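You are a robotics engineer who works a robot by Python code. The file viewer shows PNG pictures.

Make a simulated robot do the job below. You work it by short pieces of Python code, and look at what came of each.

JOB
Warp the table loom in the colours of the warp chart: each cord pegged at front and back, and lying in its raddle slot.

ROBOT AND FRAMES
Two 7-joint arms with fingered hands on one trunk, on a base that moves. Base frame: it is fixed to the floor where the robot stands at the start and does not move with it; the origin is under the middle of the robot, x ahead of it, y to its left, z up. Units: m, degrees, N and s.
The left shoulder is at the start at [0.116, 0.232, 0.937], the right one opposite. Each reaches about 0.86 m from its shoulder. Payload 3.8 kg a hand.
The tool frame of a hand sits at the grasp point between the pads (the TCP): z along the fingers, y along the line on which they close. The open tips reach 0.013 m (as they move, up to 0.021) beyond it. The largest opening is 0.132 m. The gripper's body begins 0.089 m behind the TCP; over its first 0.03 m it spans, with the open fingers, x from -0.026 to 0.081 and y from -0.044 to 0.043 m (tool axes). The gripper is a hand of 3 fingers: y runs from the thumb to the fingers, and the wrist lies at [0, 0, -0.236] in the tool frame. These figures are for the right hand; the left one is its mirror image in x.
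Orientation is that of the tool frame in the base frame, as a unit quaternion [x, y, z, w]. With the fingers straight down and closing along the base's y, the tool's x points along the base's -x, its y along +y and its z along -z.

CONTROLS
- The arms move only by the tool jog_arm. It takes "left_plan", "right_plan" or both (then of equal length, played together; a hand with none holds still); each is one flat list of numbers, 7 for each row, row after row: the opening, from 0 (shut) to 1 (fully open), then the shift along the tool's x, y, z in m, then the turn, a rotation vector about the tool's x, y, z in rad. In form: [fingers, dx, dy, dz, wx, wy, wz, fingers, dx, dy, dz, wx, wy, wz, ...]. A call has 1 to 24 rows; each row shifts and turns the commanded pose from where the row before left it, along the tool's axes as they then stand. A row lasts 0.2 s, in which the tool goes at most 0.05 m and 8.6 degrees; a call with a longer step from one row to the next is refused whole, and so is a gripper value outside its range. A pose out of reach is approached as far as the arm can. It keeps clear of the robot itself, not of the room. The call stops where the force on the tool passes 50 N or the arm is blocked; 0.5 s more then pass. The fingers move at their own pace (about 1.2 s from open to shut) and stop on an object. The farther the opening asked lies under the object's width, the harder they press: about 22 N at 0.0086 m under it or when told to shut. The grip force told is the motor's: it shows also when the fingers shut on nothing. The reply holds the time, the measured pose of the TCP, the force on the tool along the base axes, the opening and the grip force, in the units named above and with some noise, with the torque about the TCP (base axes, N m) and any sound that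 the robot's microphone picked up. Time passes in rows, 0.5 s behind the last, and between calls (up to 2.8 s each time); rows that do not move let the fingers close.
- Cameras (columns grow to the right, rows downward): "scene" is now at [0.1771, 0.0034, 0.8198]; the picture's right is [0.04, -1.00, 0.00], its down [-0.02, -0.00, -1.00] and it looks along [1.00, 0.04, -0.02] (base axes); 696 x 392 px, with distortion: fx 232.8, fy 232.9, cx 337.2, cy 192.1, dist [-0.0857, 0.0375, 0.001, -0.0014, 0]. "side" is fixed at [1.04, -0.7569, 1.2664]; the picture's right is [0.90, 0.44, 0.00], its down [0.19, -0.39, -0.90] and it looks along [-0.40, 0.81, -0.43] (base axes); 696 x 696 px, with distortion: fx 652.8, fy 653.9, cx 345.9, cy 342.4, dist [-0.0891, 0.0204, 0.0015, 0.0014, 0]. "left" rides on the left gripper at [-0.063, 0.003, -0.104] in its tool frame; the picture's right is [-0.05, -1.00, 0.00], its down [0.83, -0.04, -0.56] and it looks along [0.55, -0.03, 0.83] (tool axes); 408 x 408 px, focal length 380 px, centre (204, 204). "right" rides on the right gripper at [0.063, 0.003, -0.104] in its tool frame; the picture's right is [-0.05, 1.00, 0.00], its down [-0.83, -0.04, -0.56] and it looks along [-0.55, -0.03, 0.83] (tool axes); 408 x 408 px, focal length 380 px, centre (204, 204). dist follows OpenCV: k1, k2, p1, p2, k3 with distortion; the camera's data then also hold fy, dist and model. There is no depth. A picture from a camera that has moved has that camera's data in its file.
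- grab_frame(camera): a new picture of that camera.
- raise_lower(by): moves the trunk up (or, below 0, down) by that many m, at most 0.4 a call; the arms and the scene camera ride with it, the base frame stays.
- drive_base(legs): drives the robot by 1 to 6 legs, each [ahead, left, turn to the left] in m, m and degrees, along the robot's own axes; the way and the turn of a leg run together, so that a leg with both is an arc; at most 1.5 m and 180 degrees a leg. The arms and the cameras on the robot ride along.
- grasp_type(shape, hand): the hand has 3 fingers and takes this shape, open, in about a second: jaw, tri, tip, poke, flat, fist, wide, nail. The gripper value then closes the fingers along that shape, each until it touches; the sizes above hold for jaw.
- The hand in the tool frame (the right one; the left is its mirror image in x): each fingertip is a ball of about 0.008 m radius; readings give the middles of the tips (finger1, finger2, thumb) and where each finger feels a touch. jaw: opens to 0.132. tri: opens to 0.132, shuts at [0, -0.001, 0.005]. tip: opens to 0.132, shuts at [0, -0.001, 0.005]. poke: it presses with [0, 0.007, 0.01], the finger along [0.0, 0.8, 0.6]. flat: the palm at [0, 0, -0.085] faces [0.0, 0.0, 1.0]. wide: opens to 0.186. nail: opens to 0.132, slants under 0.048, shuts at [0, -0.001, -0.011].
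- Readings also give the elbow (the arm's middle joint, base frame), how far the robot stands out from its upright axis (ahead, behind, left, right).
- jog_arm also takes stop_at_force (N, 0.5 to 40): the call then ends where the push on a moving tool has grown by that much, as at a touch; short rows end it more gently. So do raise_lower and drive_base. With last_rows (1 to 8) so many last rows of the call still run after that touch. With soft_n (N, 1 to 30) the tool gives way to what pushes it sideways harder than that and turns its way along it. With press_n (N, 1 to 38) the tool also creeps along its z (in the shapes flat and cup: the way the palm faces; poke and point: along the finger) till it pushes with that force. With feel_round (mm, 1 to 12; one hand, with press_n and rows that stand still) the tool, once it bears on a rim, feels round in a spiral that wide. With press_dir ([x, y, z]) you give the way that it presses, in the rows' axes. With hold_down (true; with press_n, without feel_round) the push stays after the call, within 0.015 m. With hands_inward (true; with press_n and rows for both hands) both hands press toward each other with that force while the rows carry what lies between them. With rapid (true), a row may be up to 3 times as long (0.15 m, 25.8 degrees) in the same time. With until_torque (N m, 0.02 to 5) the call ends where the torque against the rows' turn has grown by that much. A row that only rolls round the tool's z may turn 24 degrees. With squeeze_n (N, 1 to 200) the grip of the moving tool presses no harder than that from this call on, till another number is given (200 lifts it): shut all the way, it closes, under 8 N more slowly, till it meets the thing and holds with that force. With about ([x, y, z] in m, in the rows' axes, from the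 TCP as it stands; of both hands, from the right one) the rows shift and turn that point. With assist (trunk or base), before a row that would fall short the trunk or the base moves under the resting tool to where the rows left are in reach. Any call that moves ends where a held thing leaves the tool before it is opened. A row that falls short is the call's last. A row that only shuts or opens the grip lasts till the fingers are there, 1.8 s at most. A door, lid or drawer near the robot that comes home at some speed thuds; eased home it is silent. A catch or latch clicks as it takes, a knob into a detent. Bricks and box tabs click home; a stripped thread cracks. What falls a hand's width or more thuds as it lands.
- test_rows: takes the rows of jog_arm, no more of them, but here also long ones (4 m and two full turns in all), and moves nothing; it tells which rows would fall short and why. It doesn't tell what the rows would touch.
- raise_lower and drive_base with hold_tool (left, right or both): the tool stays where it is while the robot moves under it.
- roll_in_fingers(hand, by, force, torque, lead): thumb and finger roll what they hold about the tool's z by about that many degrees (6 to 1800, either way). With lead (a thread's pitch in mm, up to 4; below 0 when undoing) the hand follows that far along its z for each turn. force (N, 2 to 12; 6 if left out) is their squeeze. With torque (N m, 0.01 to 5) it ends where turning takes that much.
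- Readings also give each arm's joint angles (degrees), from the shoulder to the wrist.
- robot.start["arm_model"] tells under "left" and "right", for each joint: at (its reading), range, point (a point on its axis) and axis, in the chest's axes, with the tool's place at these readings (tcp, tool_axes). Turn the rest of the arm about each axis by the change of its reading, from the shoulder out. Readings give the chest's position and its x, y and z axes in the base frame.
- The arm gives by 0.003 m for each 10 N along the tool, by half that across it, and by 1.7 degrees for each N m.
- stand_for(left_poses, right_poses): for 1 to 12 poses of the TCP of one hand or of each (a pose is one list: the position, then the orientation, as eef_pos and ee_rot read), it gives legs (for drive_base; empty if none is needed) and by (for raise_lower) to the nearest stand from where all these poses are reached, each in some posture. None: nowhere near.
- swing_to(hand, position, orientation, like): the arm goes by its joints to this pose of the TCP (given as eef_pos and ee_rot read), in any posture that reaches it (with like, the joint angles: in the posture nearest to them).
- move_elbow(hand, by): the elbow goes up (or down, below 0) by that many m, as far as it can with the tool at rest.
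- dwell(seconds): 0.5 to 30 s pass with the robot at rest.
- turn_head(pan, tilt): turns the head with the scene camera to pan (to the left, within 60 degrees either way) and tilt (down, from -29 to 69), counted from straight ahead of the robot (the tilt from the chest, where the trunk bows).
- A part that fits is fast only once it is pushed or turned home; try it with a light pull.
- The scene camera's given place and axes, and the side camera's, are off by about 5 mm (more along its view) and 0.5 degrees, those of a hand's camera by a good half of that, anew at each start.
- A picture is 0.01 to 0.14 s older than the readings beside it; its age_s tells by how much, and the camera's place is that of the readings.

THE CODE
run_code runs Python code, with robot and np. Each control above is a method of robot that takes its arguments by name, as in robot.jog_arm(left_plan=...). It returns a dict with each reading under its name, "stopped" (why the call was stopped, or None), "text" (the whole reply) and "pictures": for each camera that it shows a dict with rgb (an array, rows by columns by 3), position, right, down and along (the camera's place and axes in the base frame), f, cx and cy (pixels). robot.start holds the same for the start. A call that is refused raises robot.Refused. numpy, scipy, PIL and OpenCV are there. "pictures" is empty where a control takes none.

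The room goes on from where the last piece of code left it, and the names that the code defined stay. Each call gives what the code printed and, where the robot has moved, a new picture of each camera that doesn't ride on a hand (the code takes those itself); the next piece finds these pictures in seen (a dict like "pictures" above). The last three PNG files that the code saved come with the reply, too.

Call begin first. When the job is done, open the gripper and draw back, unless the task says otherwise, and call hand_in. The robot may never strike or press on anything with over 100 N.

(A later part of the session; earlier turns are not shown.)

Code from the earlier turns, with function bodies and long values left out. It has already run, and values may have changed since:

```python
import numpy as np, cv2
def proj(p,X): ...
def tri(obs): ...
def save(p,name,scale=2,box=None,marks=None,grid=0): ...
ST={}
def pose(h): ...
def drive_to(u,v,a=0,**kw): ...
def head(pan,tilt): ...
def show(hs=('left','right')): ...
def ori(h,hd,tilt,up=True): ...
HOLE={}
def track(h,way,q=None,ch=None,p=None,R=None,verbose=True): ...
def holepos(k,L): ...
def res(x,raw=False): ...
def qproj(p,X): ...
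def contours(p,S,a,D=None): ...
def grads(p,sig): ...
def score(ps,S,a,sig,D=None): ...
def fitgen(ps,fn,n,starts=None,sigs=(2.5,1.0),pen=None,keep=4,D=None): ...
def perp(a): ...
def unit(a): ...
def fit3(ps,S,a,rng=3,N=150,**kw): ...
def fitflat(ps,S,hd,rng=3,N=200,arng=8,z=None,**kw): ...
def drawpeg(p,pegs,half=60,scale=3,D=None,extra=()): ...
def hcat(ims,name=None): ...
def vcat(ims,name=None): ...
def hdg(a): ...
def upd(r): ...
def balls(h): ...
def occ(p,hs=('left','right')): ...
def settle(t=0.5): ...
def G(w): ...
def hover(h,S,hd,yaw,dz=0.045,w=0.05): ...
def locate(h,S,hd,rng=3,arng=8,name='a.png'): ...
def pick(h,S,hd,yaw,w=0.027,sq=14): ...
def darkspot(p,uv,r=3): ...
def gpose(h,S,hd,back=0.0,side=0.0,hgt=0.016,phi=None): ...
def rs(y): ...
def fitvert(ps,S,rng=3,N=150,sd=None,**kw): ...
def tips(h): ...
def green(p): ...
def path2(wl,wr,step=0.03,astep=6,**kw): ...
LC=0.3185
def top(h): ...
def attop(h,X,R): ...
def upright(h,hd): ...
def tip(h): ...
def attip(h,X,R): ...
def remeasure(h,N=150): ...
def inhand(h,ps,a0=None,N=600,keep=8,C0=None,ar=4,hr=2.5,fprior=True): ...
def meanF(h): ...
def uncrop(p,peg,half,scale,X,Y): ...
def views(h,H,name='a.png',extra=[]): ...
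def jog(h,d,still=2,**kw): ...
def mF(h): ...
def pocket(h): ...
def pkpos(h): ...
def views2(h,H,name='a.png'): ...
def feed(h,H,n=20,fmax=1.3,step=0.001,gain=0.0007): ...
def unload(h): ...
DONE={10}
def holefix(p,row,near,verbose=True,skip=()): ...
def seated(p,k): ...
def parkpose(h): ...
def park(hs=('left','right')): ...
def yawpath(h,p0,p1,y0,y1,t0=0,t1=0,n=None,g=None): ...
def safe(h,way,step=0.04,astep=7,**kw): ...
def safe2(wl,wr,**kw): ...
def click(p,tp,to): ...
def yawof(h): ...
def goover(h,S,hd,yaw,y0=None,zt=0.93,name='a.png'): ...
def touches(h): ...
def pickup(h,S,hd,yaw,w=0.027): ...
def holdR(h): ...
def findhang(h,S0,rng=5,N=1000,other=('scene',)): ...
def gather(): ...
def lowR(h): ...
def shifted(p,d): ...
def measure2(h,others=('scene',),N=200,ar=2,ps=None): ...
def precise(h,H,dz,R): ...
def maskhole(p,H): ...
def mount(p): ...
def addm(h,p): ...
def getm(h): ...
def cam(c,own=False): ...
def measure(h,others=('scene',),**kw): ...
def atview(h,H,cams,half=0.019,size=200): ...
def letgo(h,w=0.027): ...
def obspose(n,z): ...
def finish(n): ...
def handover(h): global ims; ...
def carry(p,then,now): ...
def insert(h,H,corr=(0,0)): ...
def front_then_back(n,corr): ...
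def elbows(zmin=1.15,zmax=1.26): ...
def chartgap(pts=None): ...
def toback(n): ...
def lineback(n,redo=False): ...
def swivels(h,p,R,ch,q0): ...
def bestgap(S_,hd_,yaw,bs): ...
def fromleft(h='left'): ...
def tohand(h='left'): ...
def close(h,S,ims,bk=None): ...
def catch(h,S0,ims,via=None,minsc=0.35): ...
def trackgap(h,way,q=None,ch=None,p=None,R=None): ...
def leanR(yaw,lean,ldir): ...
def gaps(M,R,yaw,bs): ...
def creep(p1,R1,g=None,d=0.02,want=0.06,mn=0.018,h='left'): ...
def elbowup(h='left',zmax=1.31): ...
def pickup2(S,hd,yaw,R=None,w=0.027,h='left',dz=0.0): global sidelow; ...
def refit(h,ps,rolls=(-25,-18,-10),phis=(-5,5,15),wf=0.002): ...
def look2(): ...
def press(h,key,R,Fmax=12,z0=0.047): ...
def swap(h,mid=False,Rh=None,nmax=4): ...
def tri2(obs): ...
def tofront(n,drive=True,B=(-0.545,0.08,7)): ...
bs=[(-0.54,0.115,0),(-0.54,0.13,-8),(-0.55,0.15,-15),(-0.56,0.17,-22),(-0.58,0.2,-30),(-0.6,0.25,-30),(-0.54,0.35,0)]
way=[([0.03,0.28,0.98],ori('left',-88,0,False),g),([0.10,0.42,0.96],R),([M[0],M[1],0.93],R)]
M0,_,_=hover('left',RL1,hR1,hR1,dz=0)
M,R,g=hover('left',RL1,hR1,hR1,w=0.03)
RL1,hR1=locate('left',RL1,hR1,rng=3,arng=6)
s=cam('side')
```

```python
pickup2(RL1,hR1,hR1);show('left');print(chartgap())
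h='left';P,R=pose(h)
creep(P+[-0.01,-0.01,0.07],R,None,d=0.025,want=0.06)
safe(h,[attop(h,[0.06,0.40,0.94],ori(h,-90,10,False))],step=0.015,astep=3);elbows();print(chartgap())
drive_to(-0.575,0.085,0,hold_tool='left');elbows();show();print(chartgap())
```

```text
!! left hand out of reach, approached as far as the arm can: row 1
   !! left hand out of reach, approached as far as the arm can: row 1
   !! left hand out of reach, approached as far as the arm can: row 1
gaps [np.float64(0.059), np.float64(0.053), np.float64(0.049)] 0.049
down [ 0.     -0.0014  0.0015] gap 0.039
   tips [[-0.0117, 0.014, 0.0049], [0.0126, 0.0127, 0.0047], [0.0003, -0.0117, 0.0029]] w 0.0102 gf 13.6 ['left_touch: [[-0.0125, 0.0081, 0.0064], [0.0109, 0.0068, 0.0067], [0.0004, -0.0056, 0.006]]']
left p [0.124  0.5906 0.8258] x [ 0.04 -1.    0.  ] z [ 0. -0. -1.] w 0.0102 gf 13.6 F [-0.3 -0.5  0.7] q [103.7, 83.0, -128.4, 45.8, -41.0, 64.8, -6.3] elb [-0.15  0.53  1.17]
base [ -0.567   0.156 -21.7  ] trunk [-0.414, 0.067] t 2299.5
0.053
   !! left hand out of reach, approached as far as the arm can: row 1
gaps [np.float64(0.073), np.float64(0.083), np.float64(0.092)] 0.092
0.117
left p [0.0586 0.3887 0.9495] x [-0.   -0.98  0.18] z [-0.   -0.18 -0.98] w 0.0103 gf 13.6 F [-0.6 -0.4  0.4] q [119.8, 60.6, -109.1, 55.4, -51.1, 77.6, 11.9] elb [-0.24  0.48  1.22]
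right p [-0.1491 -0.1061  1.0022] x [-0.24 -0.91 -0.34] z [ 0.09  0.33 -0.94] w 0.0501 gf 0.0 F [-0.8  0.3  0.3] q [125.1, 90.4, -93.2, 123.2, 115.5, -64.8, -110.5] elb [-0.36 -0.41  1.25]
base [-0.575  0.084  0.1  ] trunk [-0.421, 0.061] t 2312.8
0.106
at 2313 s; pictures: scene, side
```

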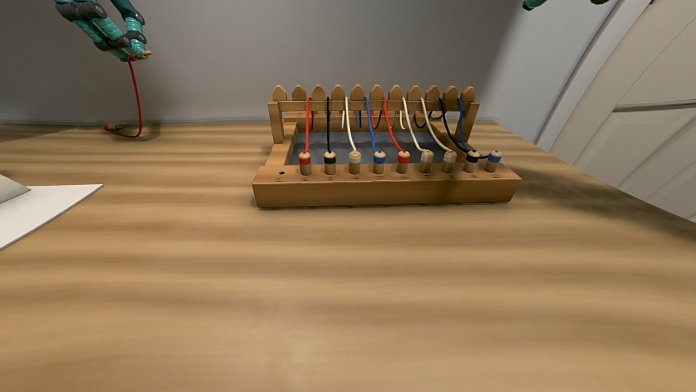

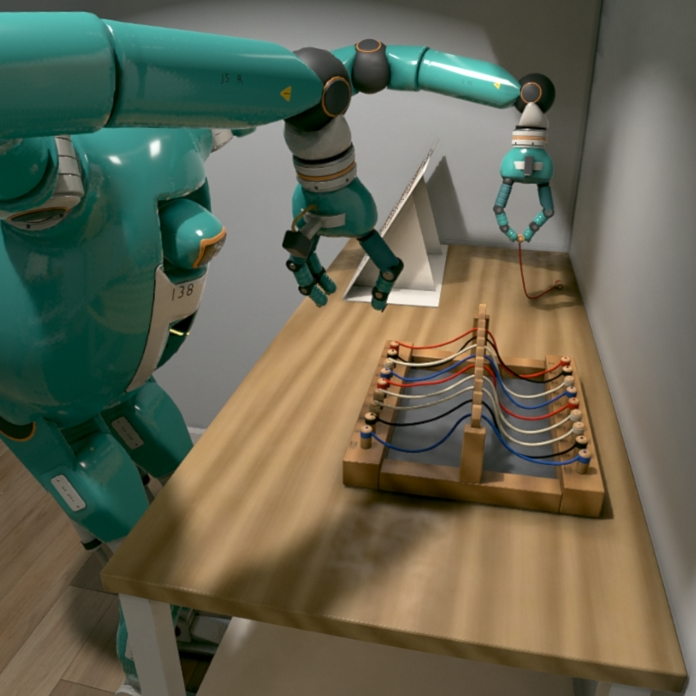

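```python
safe(h,[attop(h,[0.04,0.36,1.02],ori(h,-80,30,False))],step=0.01,astep=3);elbows()
safe(h,[attop(h,[0.03,0.33,1.08],ori(h,-72,50,False))],step=0.007,astep=3);elbows()
safe(h,[attop(h,[0.02,0.32,1.135],ori(h,-70,60,False))],step=0.004,astep=3);elbows()
safe(h,[attop(h,[0.0,0.29,1.185],ori(h,-70,65,False))],step=0.01,astep=3);settle(2);show(h)
tohand();head(0,15);show()
```

```text
left p [0.0006 0.2898 1.1968] x [ 0.15 -0.39  0.91] z [ 0.31 -0.85 -0.42] w 0.0103 gf 14.0 F [-0.6  0.4  0.5] q [121.8, 89.7, -87.6, 86.8, -19.1, 55.7, 30.1] elb [-0.35  0.59  1.24]
base [-0.575  0.084  0.1  ] trunk [-0.421, 0.061] t 2326.6
left p [-0.2592 -0.0034  1.2191] x [ 0.15 -0.55  0.82] z [ 0.21 -0.79 -0.57] w 0.0103 gf 13.8 F [ 0.6 -0.1  0.2] q [114.4, 69.5, -52.7, 109.1, -63.2, 56.8, 87.9] elb [-0.41  0.43  1.23]
right p [-0.2942 -0.1868  1.0021] x [-0.24 -0.91 -0.34] z [ 0.09  0.33 -0.94] w 0.0501 gf 0.0 F [ 0.2 -0.  -0.1] q [125.1, 90.2, -93.8, 123.1, 115.4, -64.4, -110.6] elb [-0.5  -0.5   1.25]
base [-0.717  0.001  0.   ] trunk [-0.423, 0.059] t 2340.4
at 2340 s; pictures: scene, side
```

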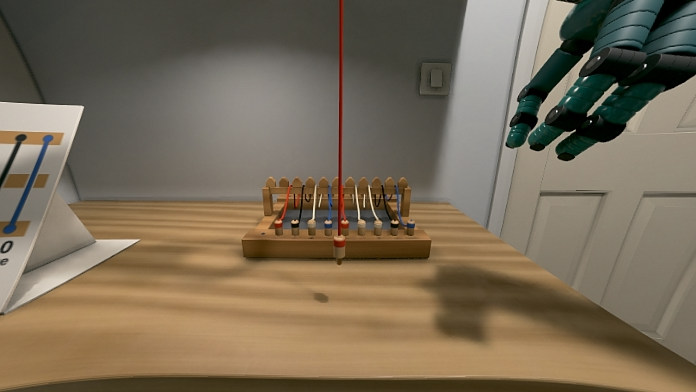

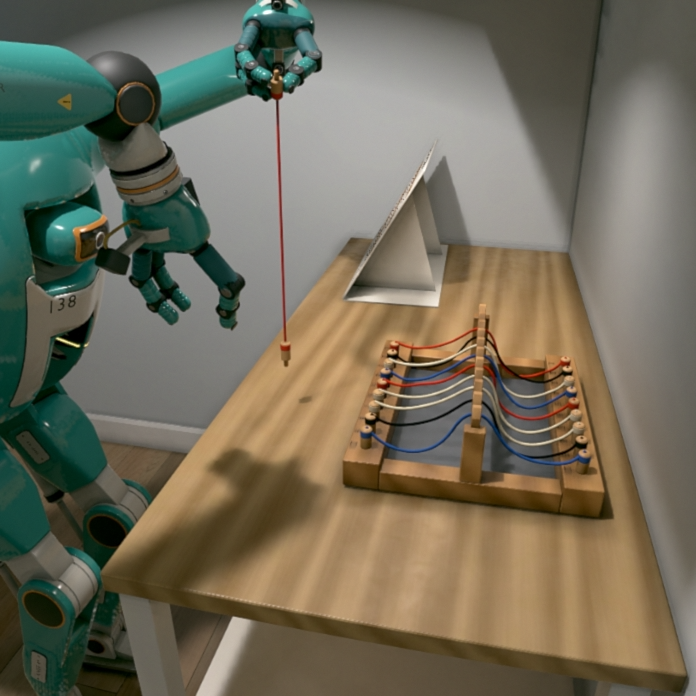

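```python
settle(2);ims=[]
catch('right',top('left')-[0,0,LC+0.026],ims)
S0=swap('left',nmax=2);print(S0,top('right'))
safe('left',[(*gpose('left',np.array([-0.258,0.016,0.872]),-75,hgt=0.0155,back=0.055),G(0.045))],step=0.012,astep=5);settle(2)
pr=cam('left');ps=cam('scene')
vcat([hcat(ims),hcat([save(pr,None,1.5,grid=50),save(ps,None,3,(230,130,430,334),grid=20)])],'a.png')
```

```text
hang [-0.261  -0.0009  0.8576] scores [0.57, 0.52] shift [-1.1 -0.4 -3.9]
   near [ 0.4 -0.5  0.2] 0.6
   tips [[0.0113, 0.0051, 0.0062], [-0.0121, 0.0132, 0.0053], [0.0004, -0.0096, 0.0035]] w 0.0028 gf 6.0 ['right_touch: [[0.0054, 0.004, 0.0059], [-0.007, 0.0087, 0.0042], [-0.0008, -0.0034, 0.0041]]']
   retry, back 0.0
hang [-0.2616 -0.0006  0.8574] scores [0.59, 0.5] shift [-0.7  0.3 -0.2]
   near [ 1.4 -0.5  0.1] 0.59
   tips [[0.0122, 0.0045, 0.004], [-0.0121, 0.0078, 0.0051], [0.0, -0.0114, 0.003]] w 0.0029 gf 5.9 ['right_touch: [[0.0052, 0.0017, 0.0057], [-0.0076, 0.0041, 0.0036], [-0.0018, -0.007, 0.0042]]']
let go at [-0.2603  0.019   0.9122] 1
[-0.2603  0.017   0.8832] [-0.2601  0.0016  1.1963]
at 2377 s; pictures: scene, side, a.png
```

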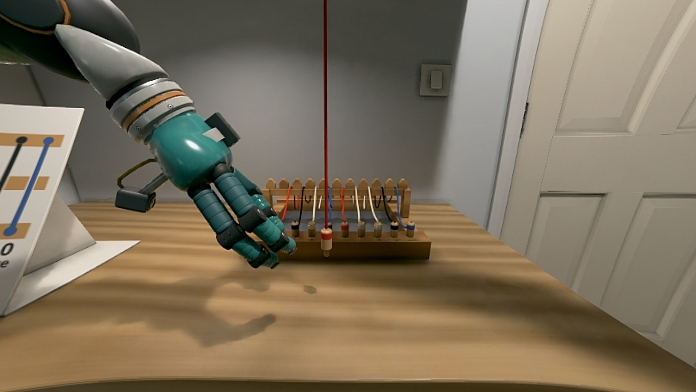

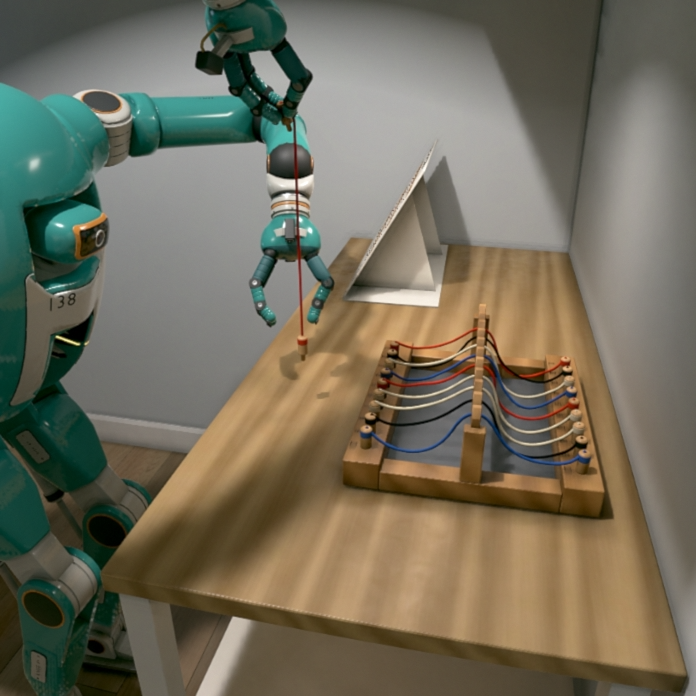

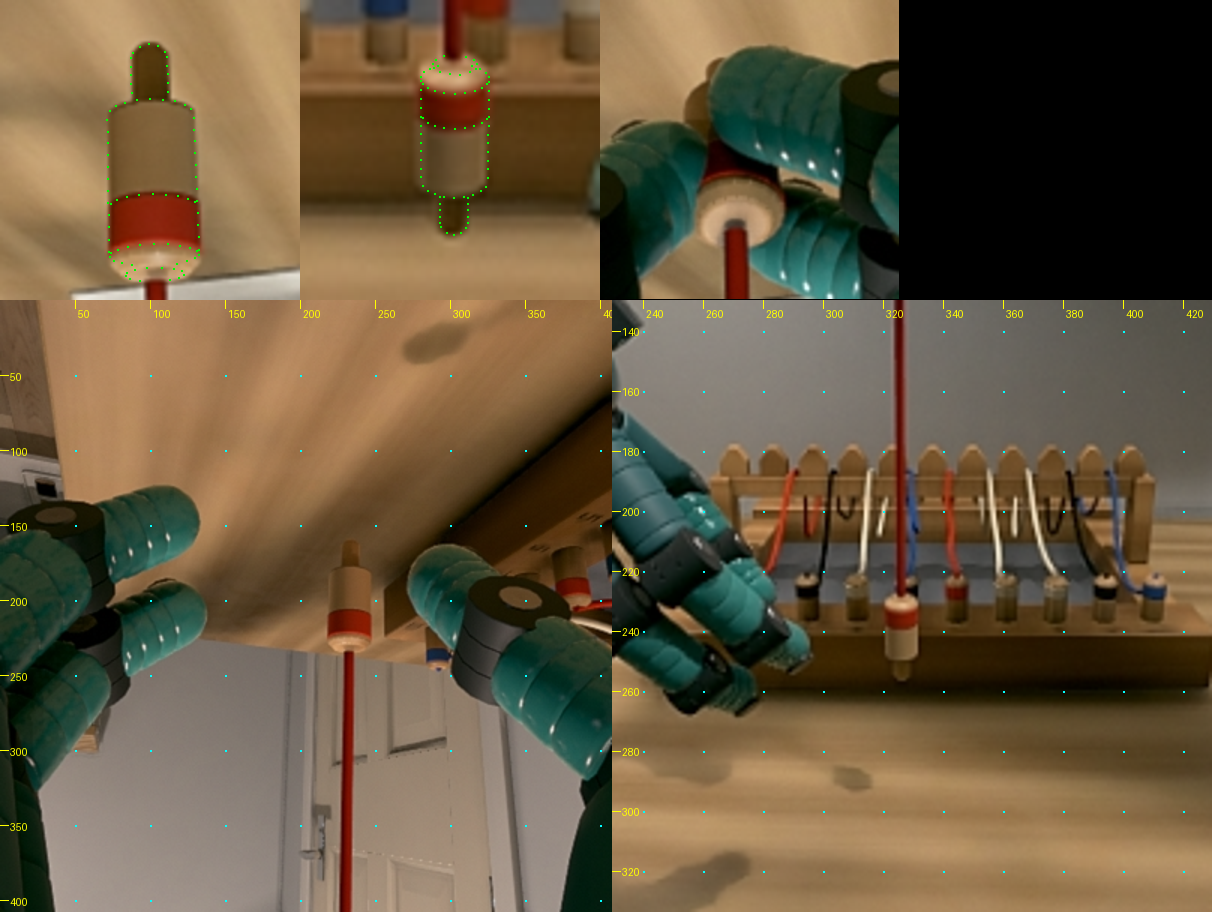

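```python
S0,er=tri([(pr,233,182),(ps,326,247.5)]);print(S0,er)
ims=[];catch('left',S0,ims)
gather();settle(2);head(0,0)
m=hcat([measure('left'),measure('right')])
vcat([hcat(ims),m],'a.png');show()
```

```text
[-0.241   0.0165  0.8595] [0.0, 0.0]
hang [-0.2433  0.0156  0.8598] scores [0.55, 0.53] shift [-2.3 -1.   0.4]
   near [-1.1  0.1 -0.5] 0.5
   tips [[-0.0122, 0.0102, 0.0042], [0.012, 0.0109, 0.0053], [-0.0006, -0.0098, 0.0038]] w 0.0049 gf 3.9 ['left_touch: [[-0.0065, 0.0075, 0.0059], [0.0058, 0.0068, 0.0037], [0.0, -0.0035, 0.0041]]']
left S [-0.0027  0.0029  0.0181] phi 9.1 roll -2.0 grip at 13.3 d [13.4 13.8 13.2] off [-0.3 -1. ] [0.37, 0.42]
right S [0.0019 0.0003 0.0192] phi 9.1 roll -2.0 grip at 14.4 d [13.2 13.5 12.3] off [ 0.1 -1.8] [0.23, 0.37]
left p [-0.2969  0.1018  1.0232] x [ 0.27 -0.93  0.25] z [-0.01 -0.27 -0.96] w 0.0048 gf 4.2 F [-1.2 -0.4  0.5] q [108.7, 68.6, -66.1, 115.4, -69.1, 81.4, 88.4] elb [-0.41  0.44  1.21]
right p [-0.1978 -0.1139  1.023 ] x [-0.51 -0.82 -0.26] z [ 0.07  0.26 -0.96] w 0.0028 gf 6.2 F [ 0.7 -0.5 -0.4] q [125.9, 65.8, -93.5, 96.9, 117.7, -70.1, -95.6] elb [-0.41 -0.4   1.27]
base [-0.717  0.001  0.   ] trunk [-0.427, 0.054] t 2390.1
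at 2390 s; pictures: scene, side, a.png
```

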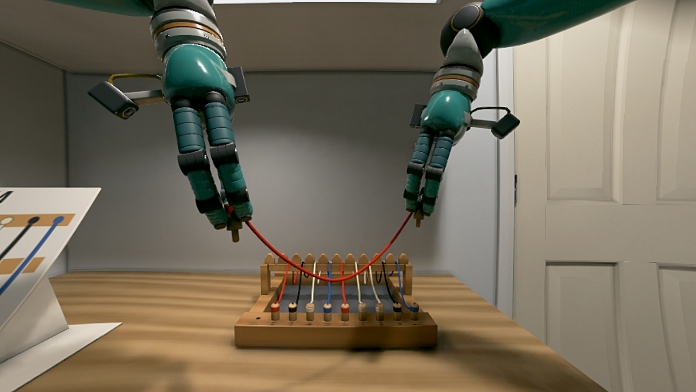

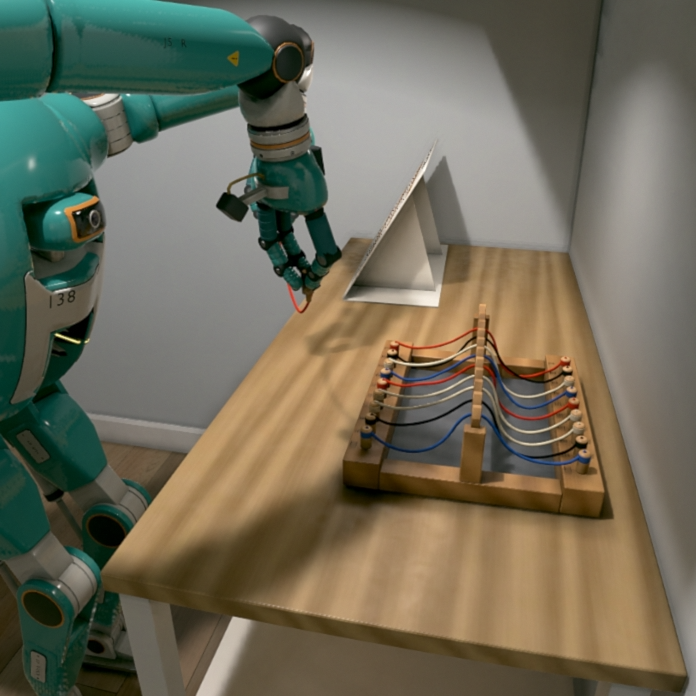

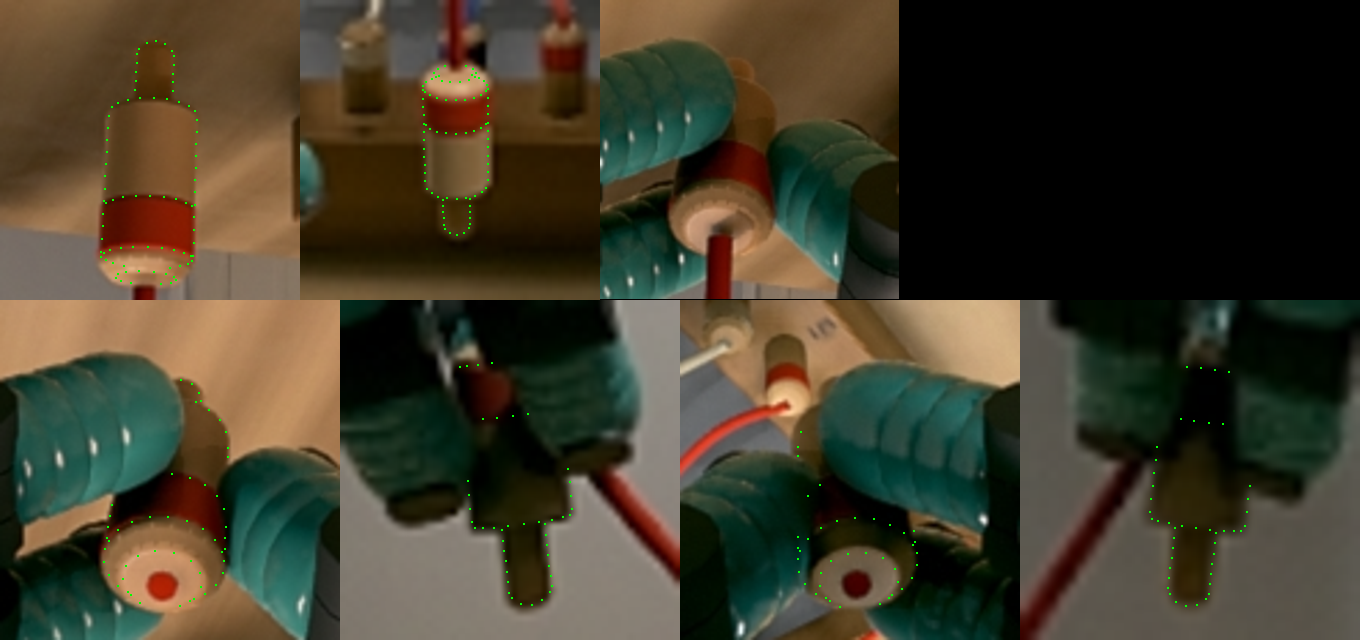

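```python
n=1; tofront(n,B=(-0.545,0.075,8)).save('a.png'); print(chartgap())
```

```text
left S [-0.0024  0.0033  0.0191] phi 10.9 roll -0.4 grip at 14.2 d [14.2 13.  13.2] off [-1.9  0.2  0.3 -0.1] [0.31, 0.47, 0.39]
   corrected [ 0.1 -1.3  0.2]
left p [-0.1208  0.1396  0.8578] x [ 0.03 -0.98  0.19] z [ 0.   -0.19 -0.98] w 0.004 gf 3.8 F [-1.5  0.2  0.1] q [120.7, 46.4, -100.2, 108.0, -78.1, 55.7, 75.7] elb [-0.22  0.44  1.2 ]
right p [0.0502 0.1321 0.9939] x [-0.7  -0.7  -0.16] z [ 0.09  0.13 -0.99] w 0.0028 gf 5.6 F [-0.1 -0.6 -0.1] q [123.3, 41.1, -85.9, 69.8, 106.5, -80.4, -72.6] elb [-0.14 -0.15  1.22]
base [-0.552  0.079  8.   ] trunk [-0.419, 0.063] t 2411.3
   model tip-hole [ 0.5 -0.3  6.4]
0.097
at 2411 s; pictures: scene, side, a.png
```

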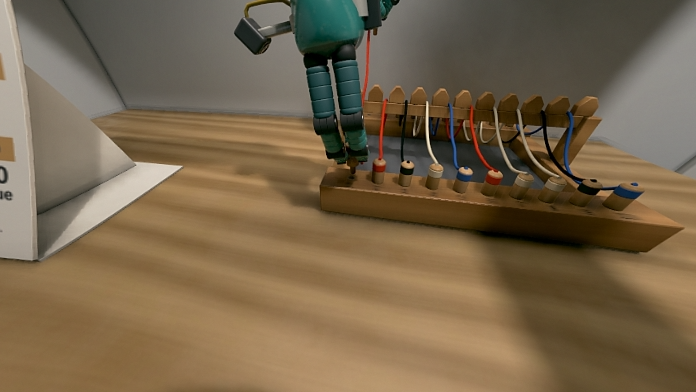

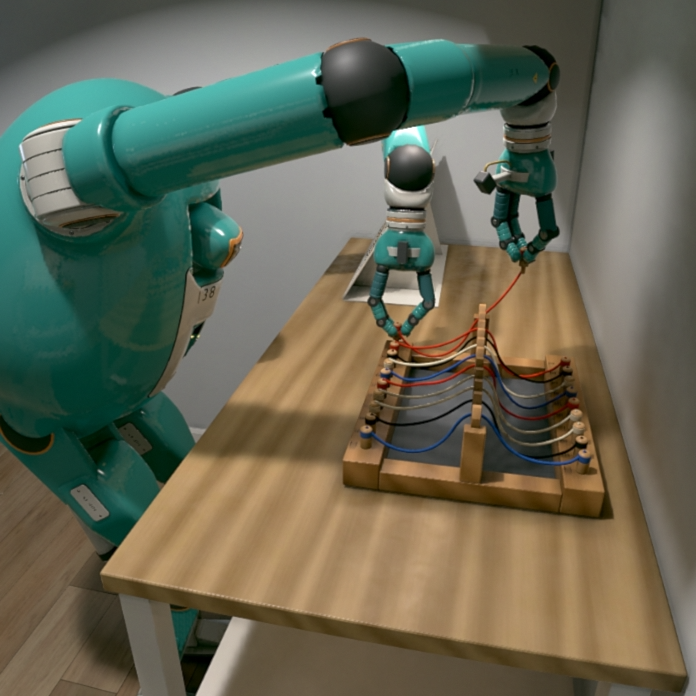

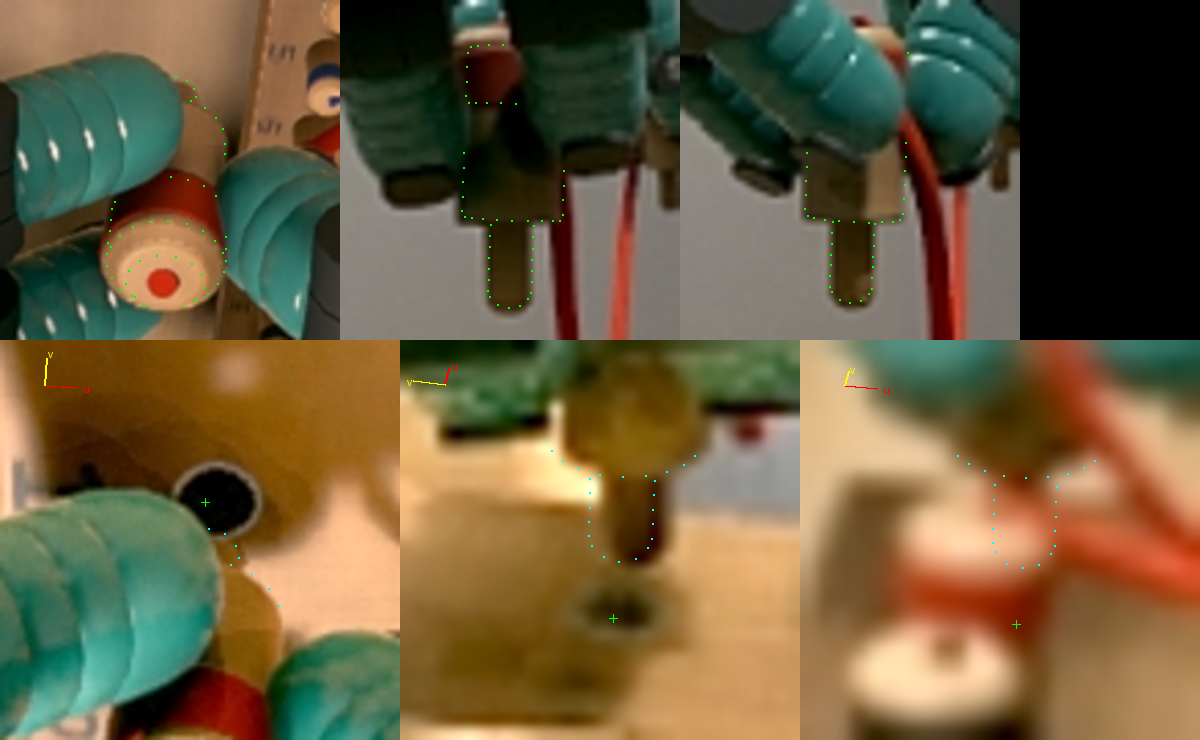

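```python
def toback(n):
    Hb=HOLE['b',n];vh=Hb[1]
    P,R=pose('left')
    safe('left',[(P+[0.0,0.06,0.07],ori('left',-85,22,False),G(0.05))]);elbows();print('gap',chartgap())
    Rr=upright('right',45)
    safe('right',[attop('right',[0.12,vh,0.99],Rr),attip('right',Hb+[0,0,0.06],Rr)],step=0.02)
    safe('left',[([0.0,vh+0.11,0.99],ori('left',-85,28,False),G(0.10))],step=0.03);elbows();print('gap',chartgap())
    safe('left',[obspose(n,0.915)],step=0.03);elbows();elbowup();settle();print('gap',chartgap())
    return lineback(n)
def obspose(n,z): return [0.10,HOLE['b',n][1]+0.092,z+0.006],ori('left',-80,28,False),G(0.10)
front_then_back(1,(0.5,0.8)); print(chartgap())
```

```text
stage1 2.2:-0.1 0.6:0.1 0.0:-0.1 0.0:0.1 -1.1:-0.1 -1.7:-0.1 -3.4:0.6 -4.0:1.5 -2.7:1.7 -4.5:2.1 -6.1:3.0 lat [0.39 0.29] [-0.6  2.3]
   stage2 -6.6:4.2 -6.3:4.3 -8.3:5.7 -7.9:7.1 -9.4:8.5 -9.6:9.0 -9.3:10.2 -9.8:10.5 -11.0:11.7 lat [-0.36 -0.62] [0.4 2.4] snap False lowest tip 0.014
   regrip 0.0058
   !! heard: snap
   stage2 -11.4:1.5 -11.6:2.5 -12.5:4.6 -13.0:5.4 -13.5:5.7 -14.2:5.8 -15.5:4.7 -16.5:5.0 -17.7:5.0 -18.7:6.2 -19.2:7.2 -18.5:7.5 -19.8:8.1 -20.3:8.8 -21.5:8.6 -23.5:9.3 -23.6:10.2 lat [ 0.94 -0.47] [ 4.3 -0.2] snap True lowest tip 0.0091
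snap
   tips [[0.0122, 0.0045, 0.004], [-0.0121, 0.0078, 0.0051], [0.0002, -0.0092, 0.0032]] w 0.0028 gf 5.6 ['right_touch: [[0.0048, 0.0024, 0.0042], [-0.0071, 0.0044, 0.0044], [-0.0012, -0.0074, 0.0037]]']
gap 0.114
gap 0.107
   !! left hand out of reach, approached as far as the arm can: row 1
gap 0.102
right S [0.0033 0.0022 0.021 ] phi 14.1 roll 0.4 grip at 16.5 d [13.  12.5 11.3] off [ 0.4  1.2 -0.6  0.2] [0.19, 0.19, 0.33]
   corrected [-0.3 -2.5  0.6]
   model tip-hole [1.8 0.2 6.3]
left p [0.0995 0.2296 0.8733] x [ 0.16 -0.87  0.47] z [ 0.08 -0.46 -0.89] w 0.0993 gf 0.1 F [ 0.8 -0.7 -0.3] q [120.6, 32.5, -131.9, 45.3, -6.9, 58.2, 7.5] elb [-0.2   0.38  1.18]
right p [0.1277 0.1352 0.8597] x [-0.69 -0.69 -0.24] z [ 0.18  0.17 -0.97] w 0.0025 gf 6.1 F [0.7 0.3 0.2] q [109.4, 30.7, -88.4, 51.1, 98.6, -65.8, -83.9] elb [-0.13 -0.11  1.13]
base [-0.552  0.079  8.   ] trunk [-0.419, 0.063] t 2484.1
0.065
at 2484 s; pictures: scene, side, a.png
```

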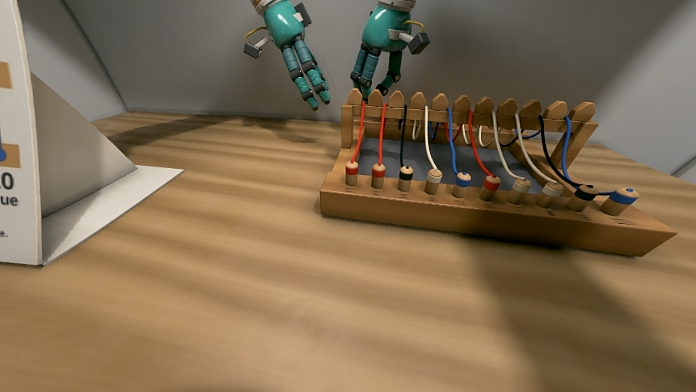

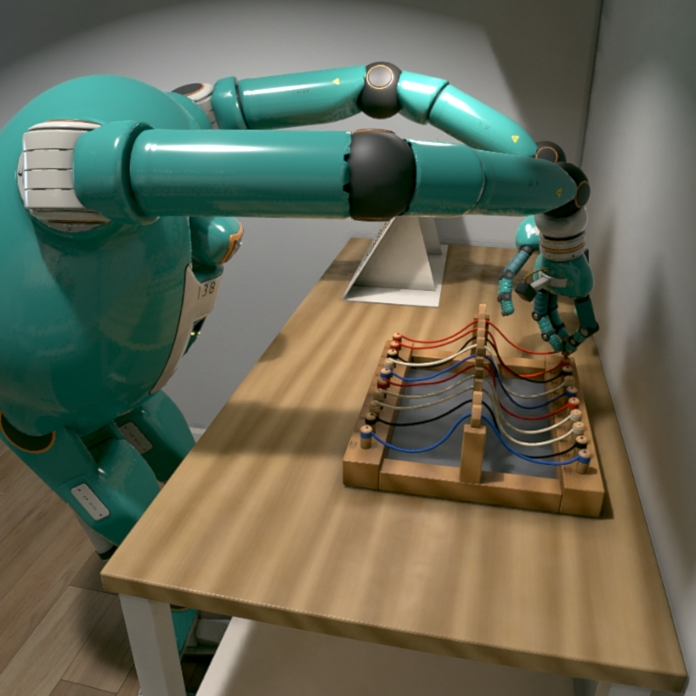

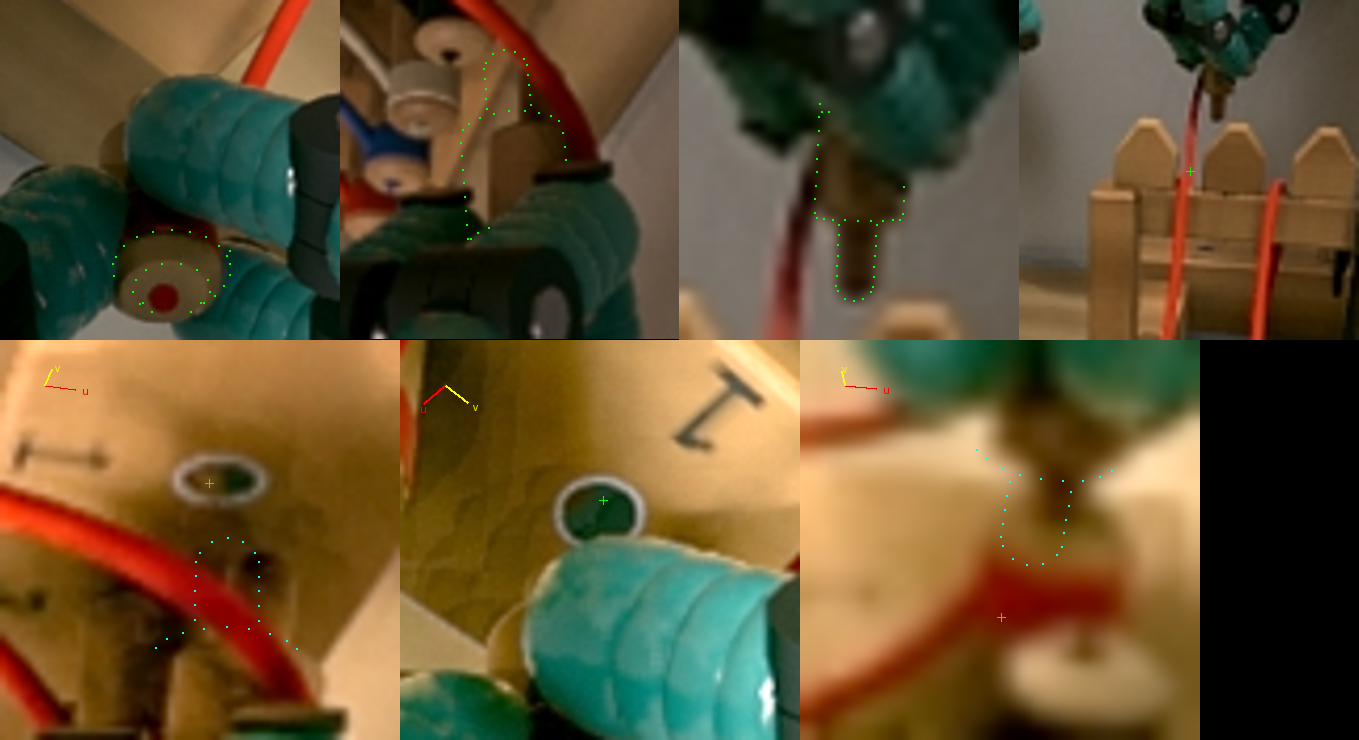

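```python
Hb=HOLE['b',1]
safe2([obspose(1,0.905)],[attip('right',Hb+[0,0,0.06],pose('right')[1])],step=0.012);head(0,10);settle()
m=refit('right',[occ(cam('right',True),('right',)),occ(cam('left')),occ(cam('scene')),occ(cam('side'))],rolls=(-8,-2,4),phis=(0,8,16),wf=0.001)
m.save('a.png');tips('right')
```

```text
-0.999 [-1.4  1.4  0.7 -2.3  5.7 -0.9  1.1  0.2 -0.   0.4 -0.3]
-0.998 [-0.4  1.6 -1.7 -2.   1.7 -0.9  2.6 -1.  -0.3  0.7 -1.7]
-0.967 [-0.9  1.1  0.2 -5.3  6.3 -0.6  1.4  0.7  0.3  1.2 -0.5]
-0.944 [-1.5  1.3  0.4 -3.8  6.5 -0.5  1.2  0.4  0.3  1.   2.4]
(array([0.0002, 0.0008, 0.0201]), array([ 0.0995, -0.0393,  0.9943])) world axis [ 0.1347  0.0708 -0.9884] [0.25, 0.27, 0.19, 0.3]
   tips [[0.0122, 0.0045, 0.004], [-0.0121, 0.0078, 0.0051], [0.0002, -0.0092, 0.0032]] w 0.0025 gf 6.0 ['right_touch: [[0.0047, 0.0037, 0.005], [-0.0074, 0.0036, 0.004], [-0.0013, -0.0067, 0.0044]]']
at 2488 s; pictures: scene, side, a.png
```

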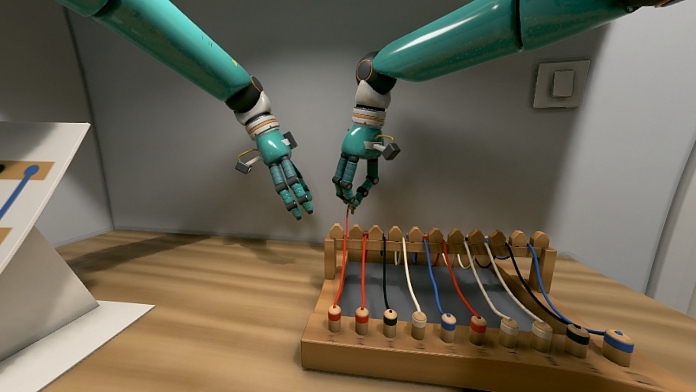

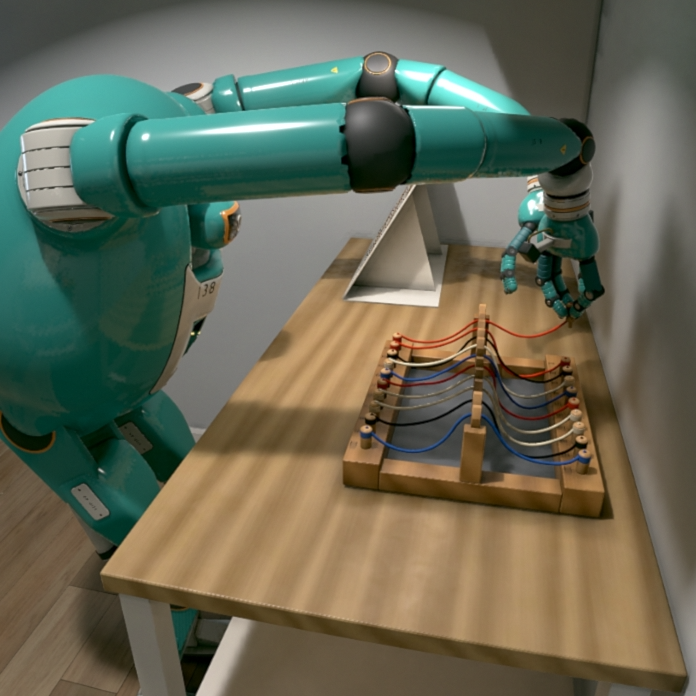

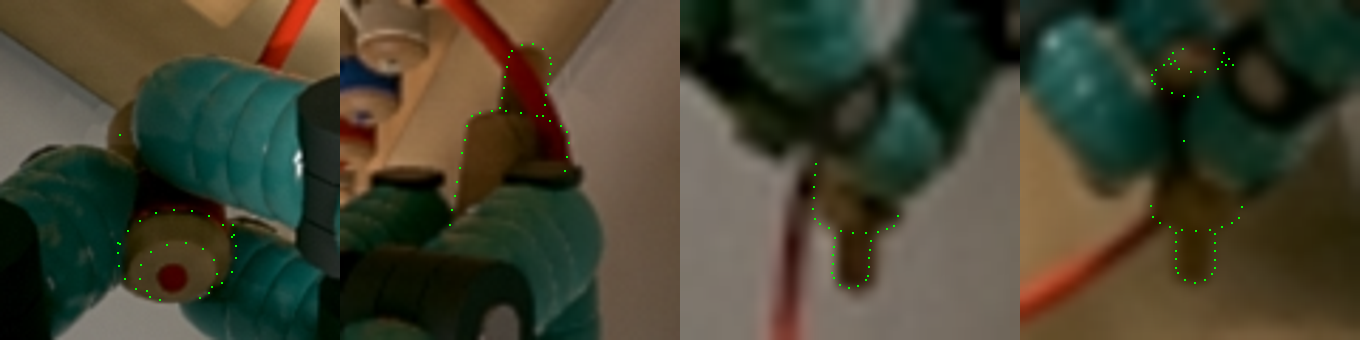

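```python
Rr=upright('right',42)
print(track('right',[attip('right',Hb+[0,0,-0.014],Rr)]))
safe('right',[attip('right',Hb+[0,0,0.05],Rr)],step=0.01,astep=3)
safe2([obspose(1,0.868)],[attip('right',Hb+[0,0,0.02],Rr)],step=0.012)
precise('right',Hb,0.006,Rr);show();print(chartgap())
atview('right',Hb,('left','right','side')).save('a.png')
```

```text
[106  15 -74  20  91 -79 -97] 0.0001 elb [-0.14 -0.03  1.1 ] wr [0.11 0.11 1.07]
(np.float64(0.0001279818512348812), array([106.3344,  14.9138, -73.6822,  20.4474,  90.5552, -79.4007, -96.8978]))
   corrected [ 0.9 -1.4 -0.1]
left p [0.101  0.2281 0.8722] x [ 0.15 -0.87  0.47] z [ 0.08 -0.47 -0.88] w 0.0993 gf 0.2 F [ 0.2 -0.3 -0.8] q [118.6, 34.6, -123.7, 46.0, -16.0, 58.3, 11.2] elb [-0.2   0.39  1.18]
right p [0.125  0.1354 0.8575] x [-0.74 -0.67 -0.1 ] z [ 0.04  0.09 -0.99] w 0.0025 gf 6.3 F [ 0.5 -0.1 -0.3] q [110.5, 17.1, -87.4, 23.3, 104.7, -78.4, -96.0] elb [-0.14 -0.04  1.12]
base [-0.552  0.079  8.   ] trunk [-0.419, 0.063] t 2493.2
0.058
   model tip-hole [-0.6 -0.2  5.3]
at 2493 s; pictures: scene, side, a.png
```

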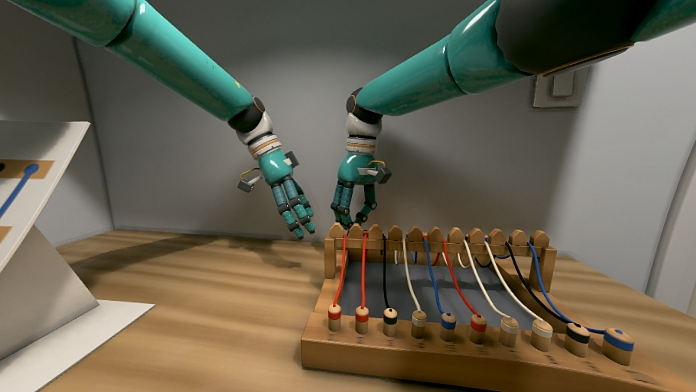

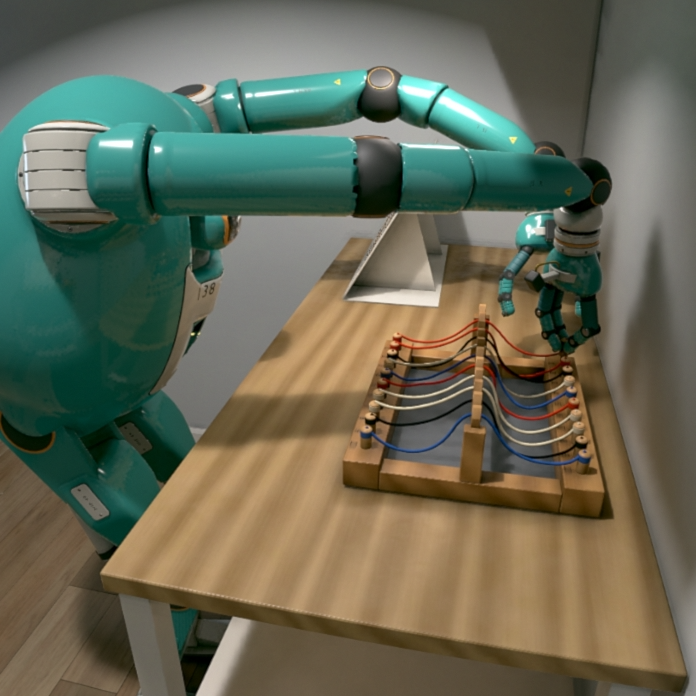

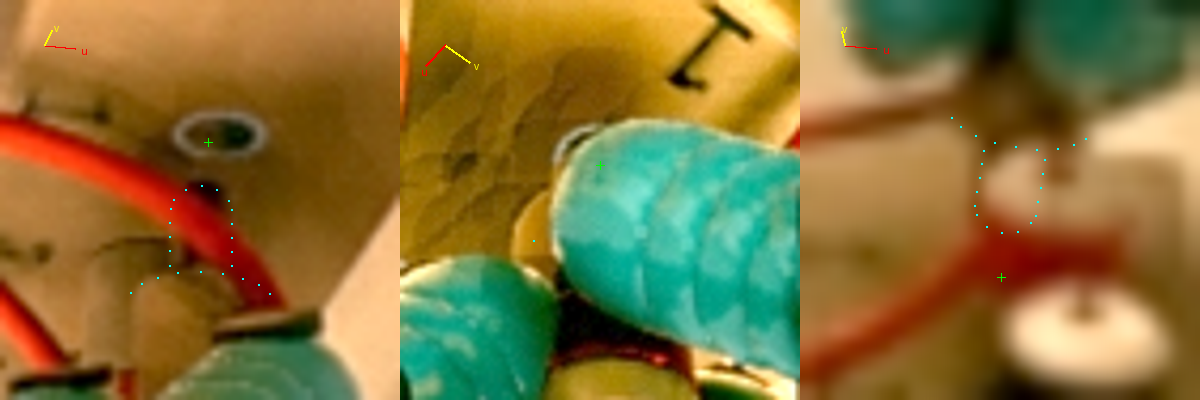

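```python
r_=insert('right',HOLE['b',1],(1.1,1.9));print(r_)
if r_=='snap':
    letgo('right');a=cam('left');vh=HOLE['b',1][1]
    safe('right',[([0.04,vh-0.12,0.99],ori('right',55,15,False))]);settle()
    p=cam('left');u,w=proj(p,HOLE['b',1]+[0,0,0.013])
    hcat([save(a,None,1),drawpeg(p,[(HOLE['b',1],np.array([0,0,-1.]))],45,4.5)],'a.png')
else: atview('right',HOLE['b',1],['left','right','side']).save('a.png')
show();print(chartgap())
```

```text
stage1 1.9:0.2 2.0:-0.3 -0.4:-0.1 0.9:0.1 -1.4:0.5 -1.3:1.0 -1.8:1.4 -3.2:2.6 lat [-0.14  0.22] [0.7 2.8]
   !! heard: snap
   stage2 -3.7:2.2 -4.4:3.0 -5.8:3.5 -6.3:5.7 -6.3:5.7 -8.1:6.6 -7.4:6.6 -8.0:7.1 -8.9:7.7 -9.7:8.2 -10.0:8.9 -14.0:5.4 -14.2:5.6 -14.5:7.9 -16.1:8.7 -16.4:9.7 lat [-1.   -0.85] [ 2.2 -1.3] snap True lowest tip 0.012
snap
left p [0.1004 0.2284 0.8737] x [ 0.15 -0.87  0.47] z [ 0.08 -0.47 -0.88] w 0.0993 gf 0.2 F [ 0.5 -0.2  0.5] q [118.6, 34.6, -123.7, 46.0, -16.0, 58.3, 11.2] elb [-0.2   0.39  1.18]
right p [0.0387 0.0179 0.9891] x [-0.56 -0.79 -0.26] z [ 0.15  0.21 -0.97] w 0.0275 gf 0.0 F [ 0.9  0.3 -0.3] q [116.6, 64.0, -83.1, 92.6, 103.0, -73.9, -83.1] elb [-0.17 -0.28  1.21]
base [-0.552  0.079  8.   ] trunk [-0.419, 0.063] t 2532.7
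0.058
at 2533 s; pictures: scene, side, a.png
```

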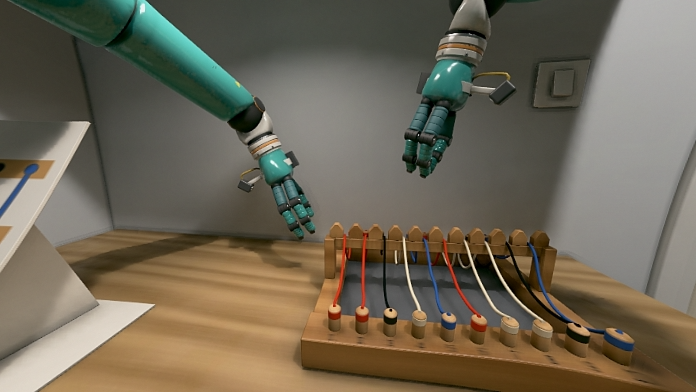

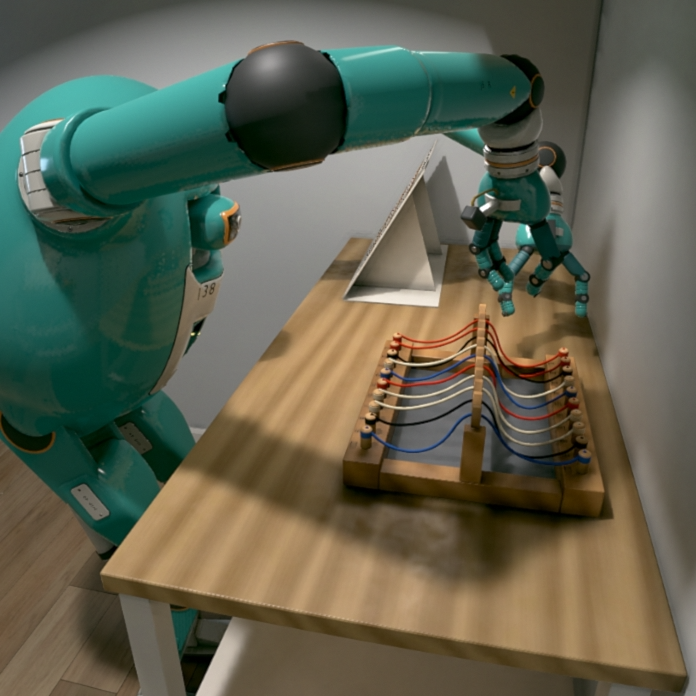

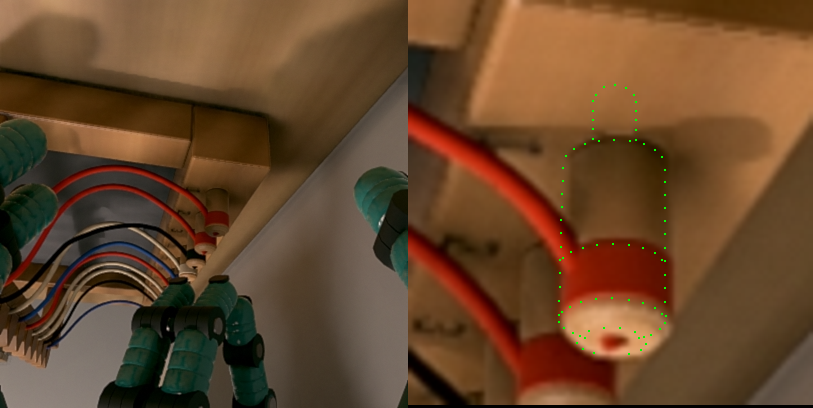

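```python
DONE.add(1)
safe('left',[([0.05,0.27,0.99],ori('left',-80,25,False))]);elbows();drive_to(-0.57,0.075,0,hold_tool='left');park();elbows();drive_to(-0.57,0.03,0)
def rowfit(p,row,ns):
    grads(p,1.0);a=np.array([0,0,-1.]);H=[HOLE[row,n] for n in ns]
    zs=np.arange(-2,6.1,0.25)
    best=max(((sum(score([p],h_+[du*1e-3,dv*1e-3,0],a,1.0) for h_ in H),du,dv) for du in np.arange(-4,4.1,0.5) for dv in np.arange(-4,4.1,0.5)))
    o=np.array([best[1],best[2],0])*1e-3;out={}
    for n,h_ in zip(ns,H):
        sc=[max(score([p],h_+o+[0,dv*1e-3,z*1e-3],a,1.0) for dv in (-0.5,0,0.5)) for z in zs];out[n]=(float(zs[int(np.argmax(sc))]),round(float(max(sc)),2))
    print(row,'offset',best[1:],out)
    return [(h_+o,a) for h_ in H]
Rv=ori('right',0,22,False);ims=[];PB=[]
for v,ns in ((0.105,(1,2,3,4)),(0.02,(4,5,6,7)),(-0.085,(7,8,9,10))):
    if not ims: safe('right',[([0.0,v,1.0],ori('right',30,15,False),G(0.12))],step=0.03);elbows()
    safe('right',[([0.075,v,0.915],Rv,G(0.125))],step=0.02);elbows();settle()
    p=occ(cam('right',True),('right',));PB.append(p);rowfit(p,'b',ns);ims.append(save(p,None,2,(40,0,370,240)))
vcat([hcat(ims[:2]),ims[2]],'a.png')
```

```text
b offset (np.float64(2.5), np.float64(0.5)) {1: (-0.75, 0.46), 2: (0.0, 0.44), 3: (0.25, 0.45), 4: (-0.5, 0.34)}
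b offset (np.float64(2.5), np.float64(0.0)) {4: (0.25, 0.36), 5: (0.0, 0.44), 6: (-0.25, 0.47), 7: (0.75, 0.34)}
b offset (np.float64(1.0), np.float64(-1.0)) {7: (-0.75, 0.37), 8: (0.0, 0.35), 9: (0.0, 0.44), 10: (1.0, 0.42)}
at 2551 s; pictures: scene, side, a.png
```

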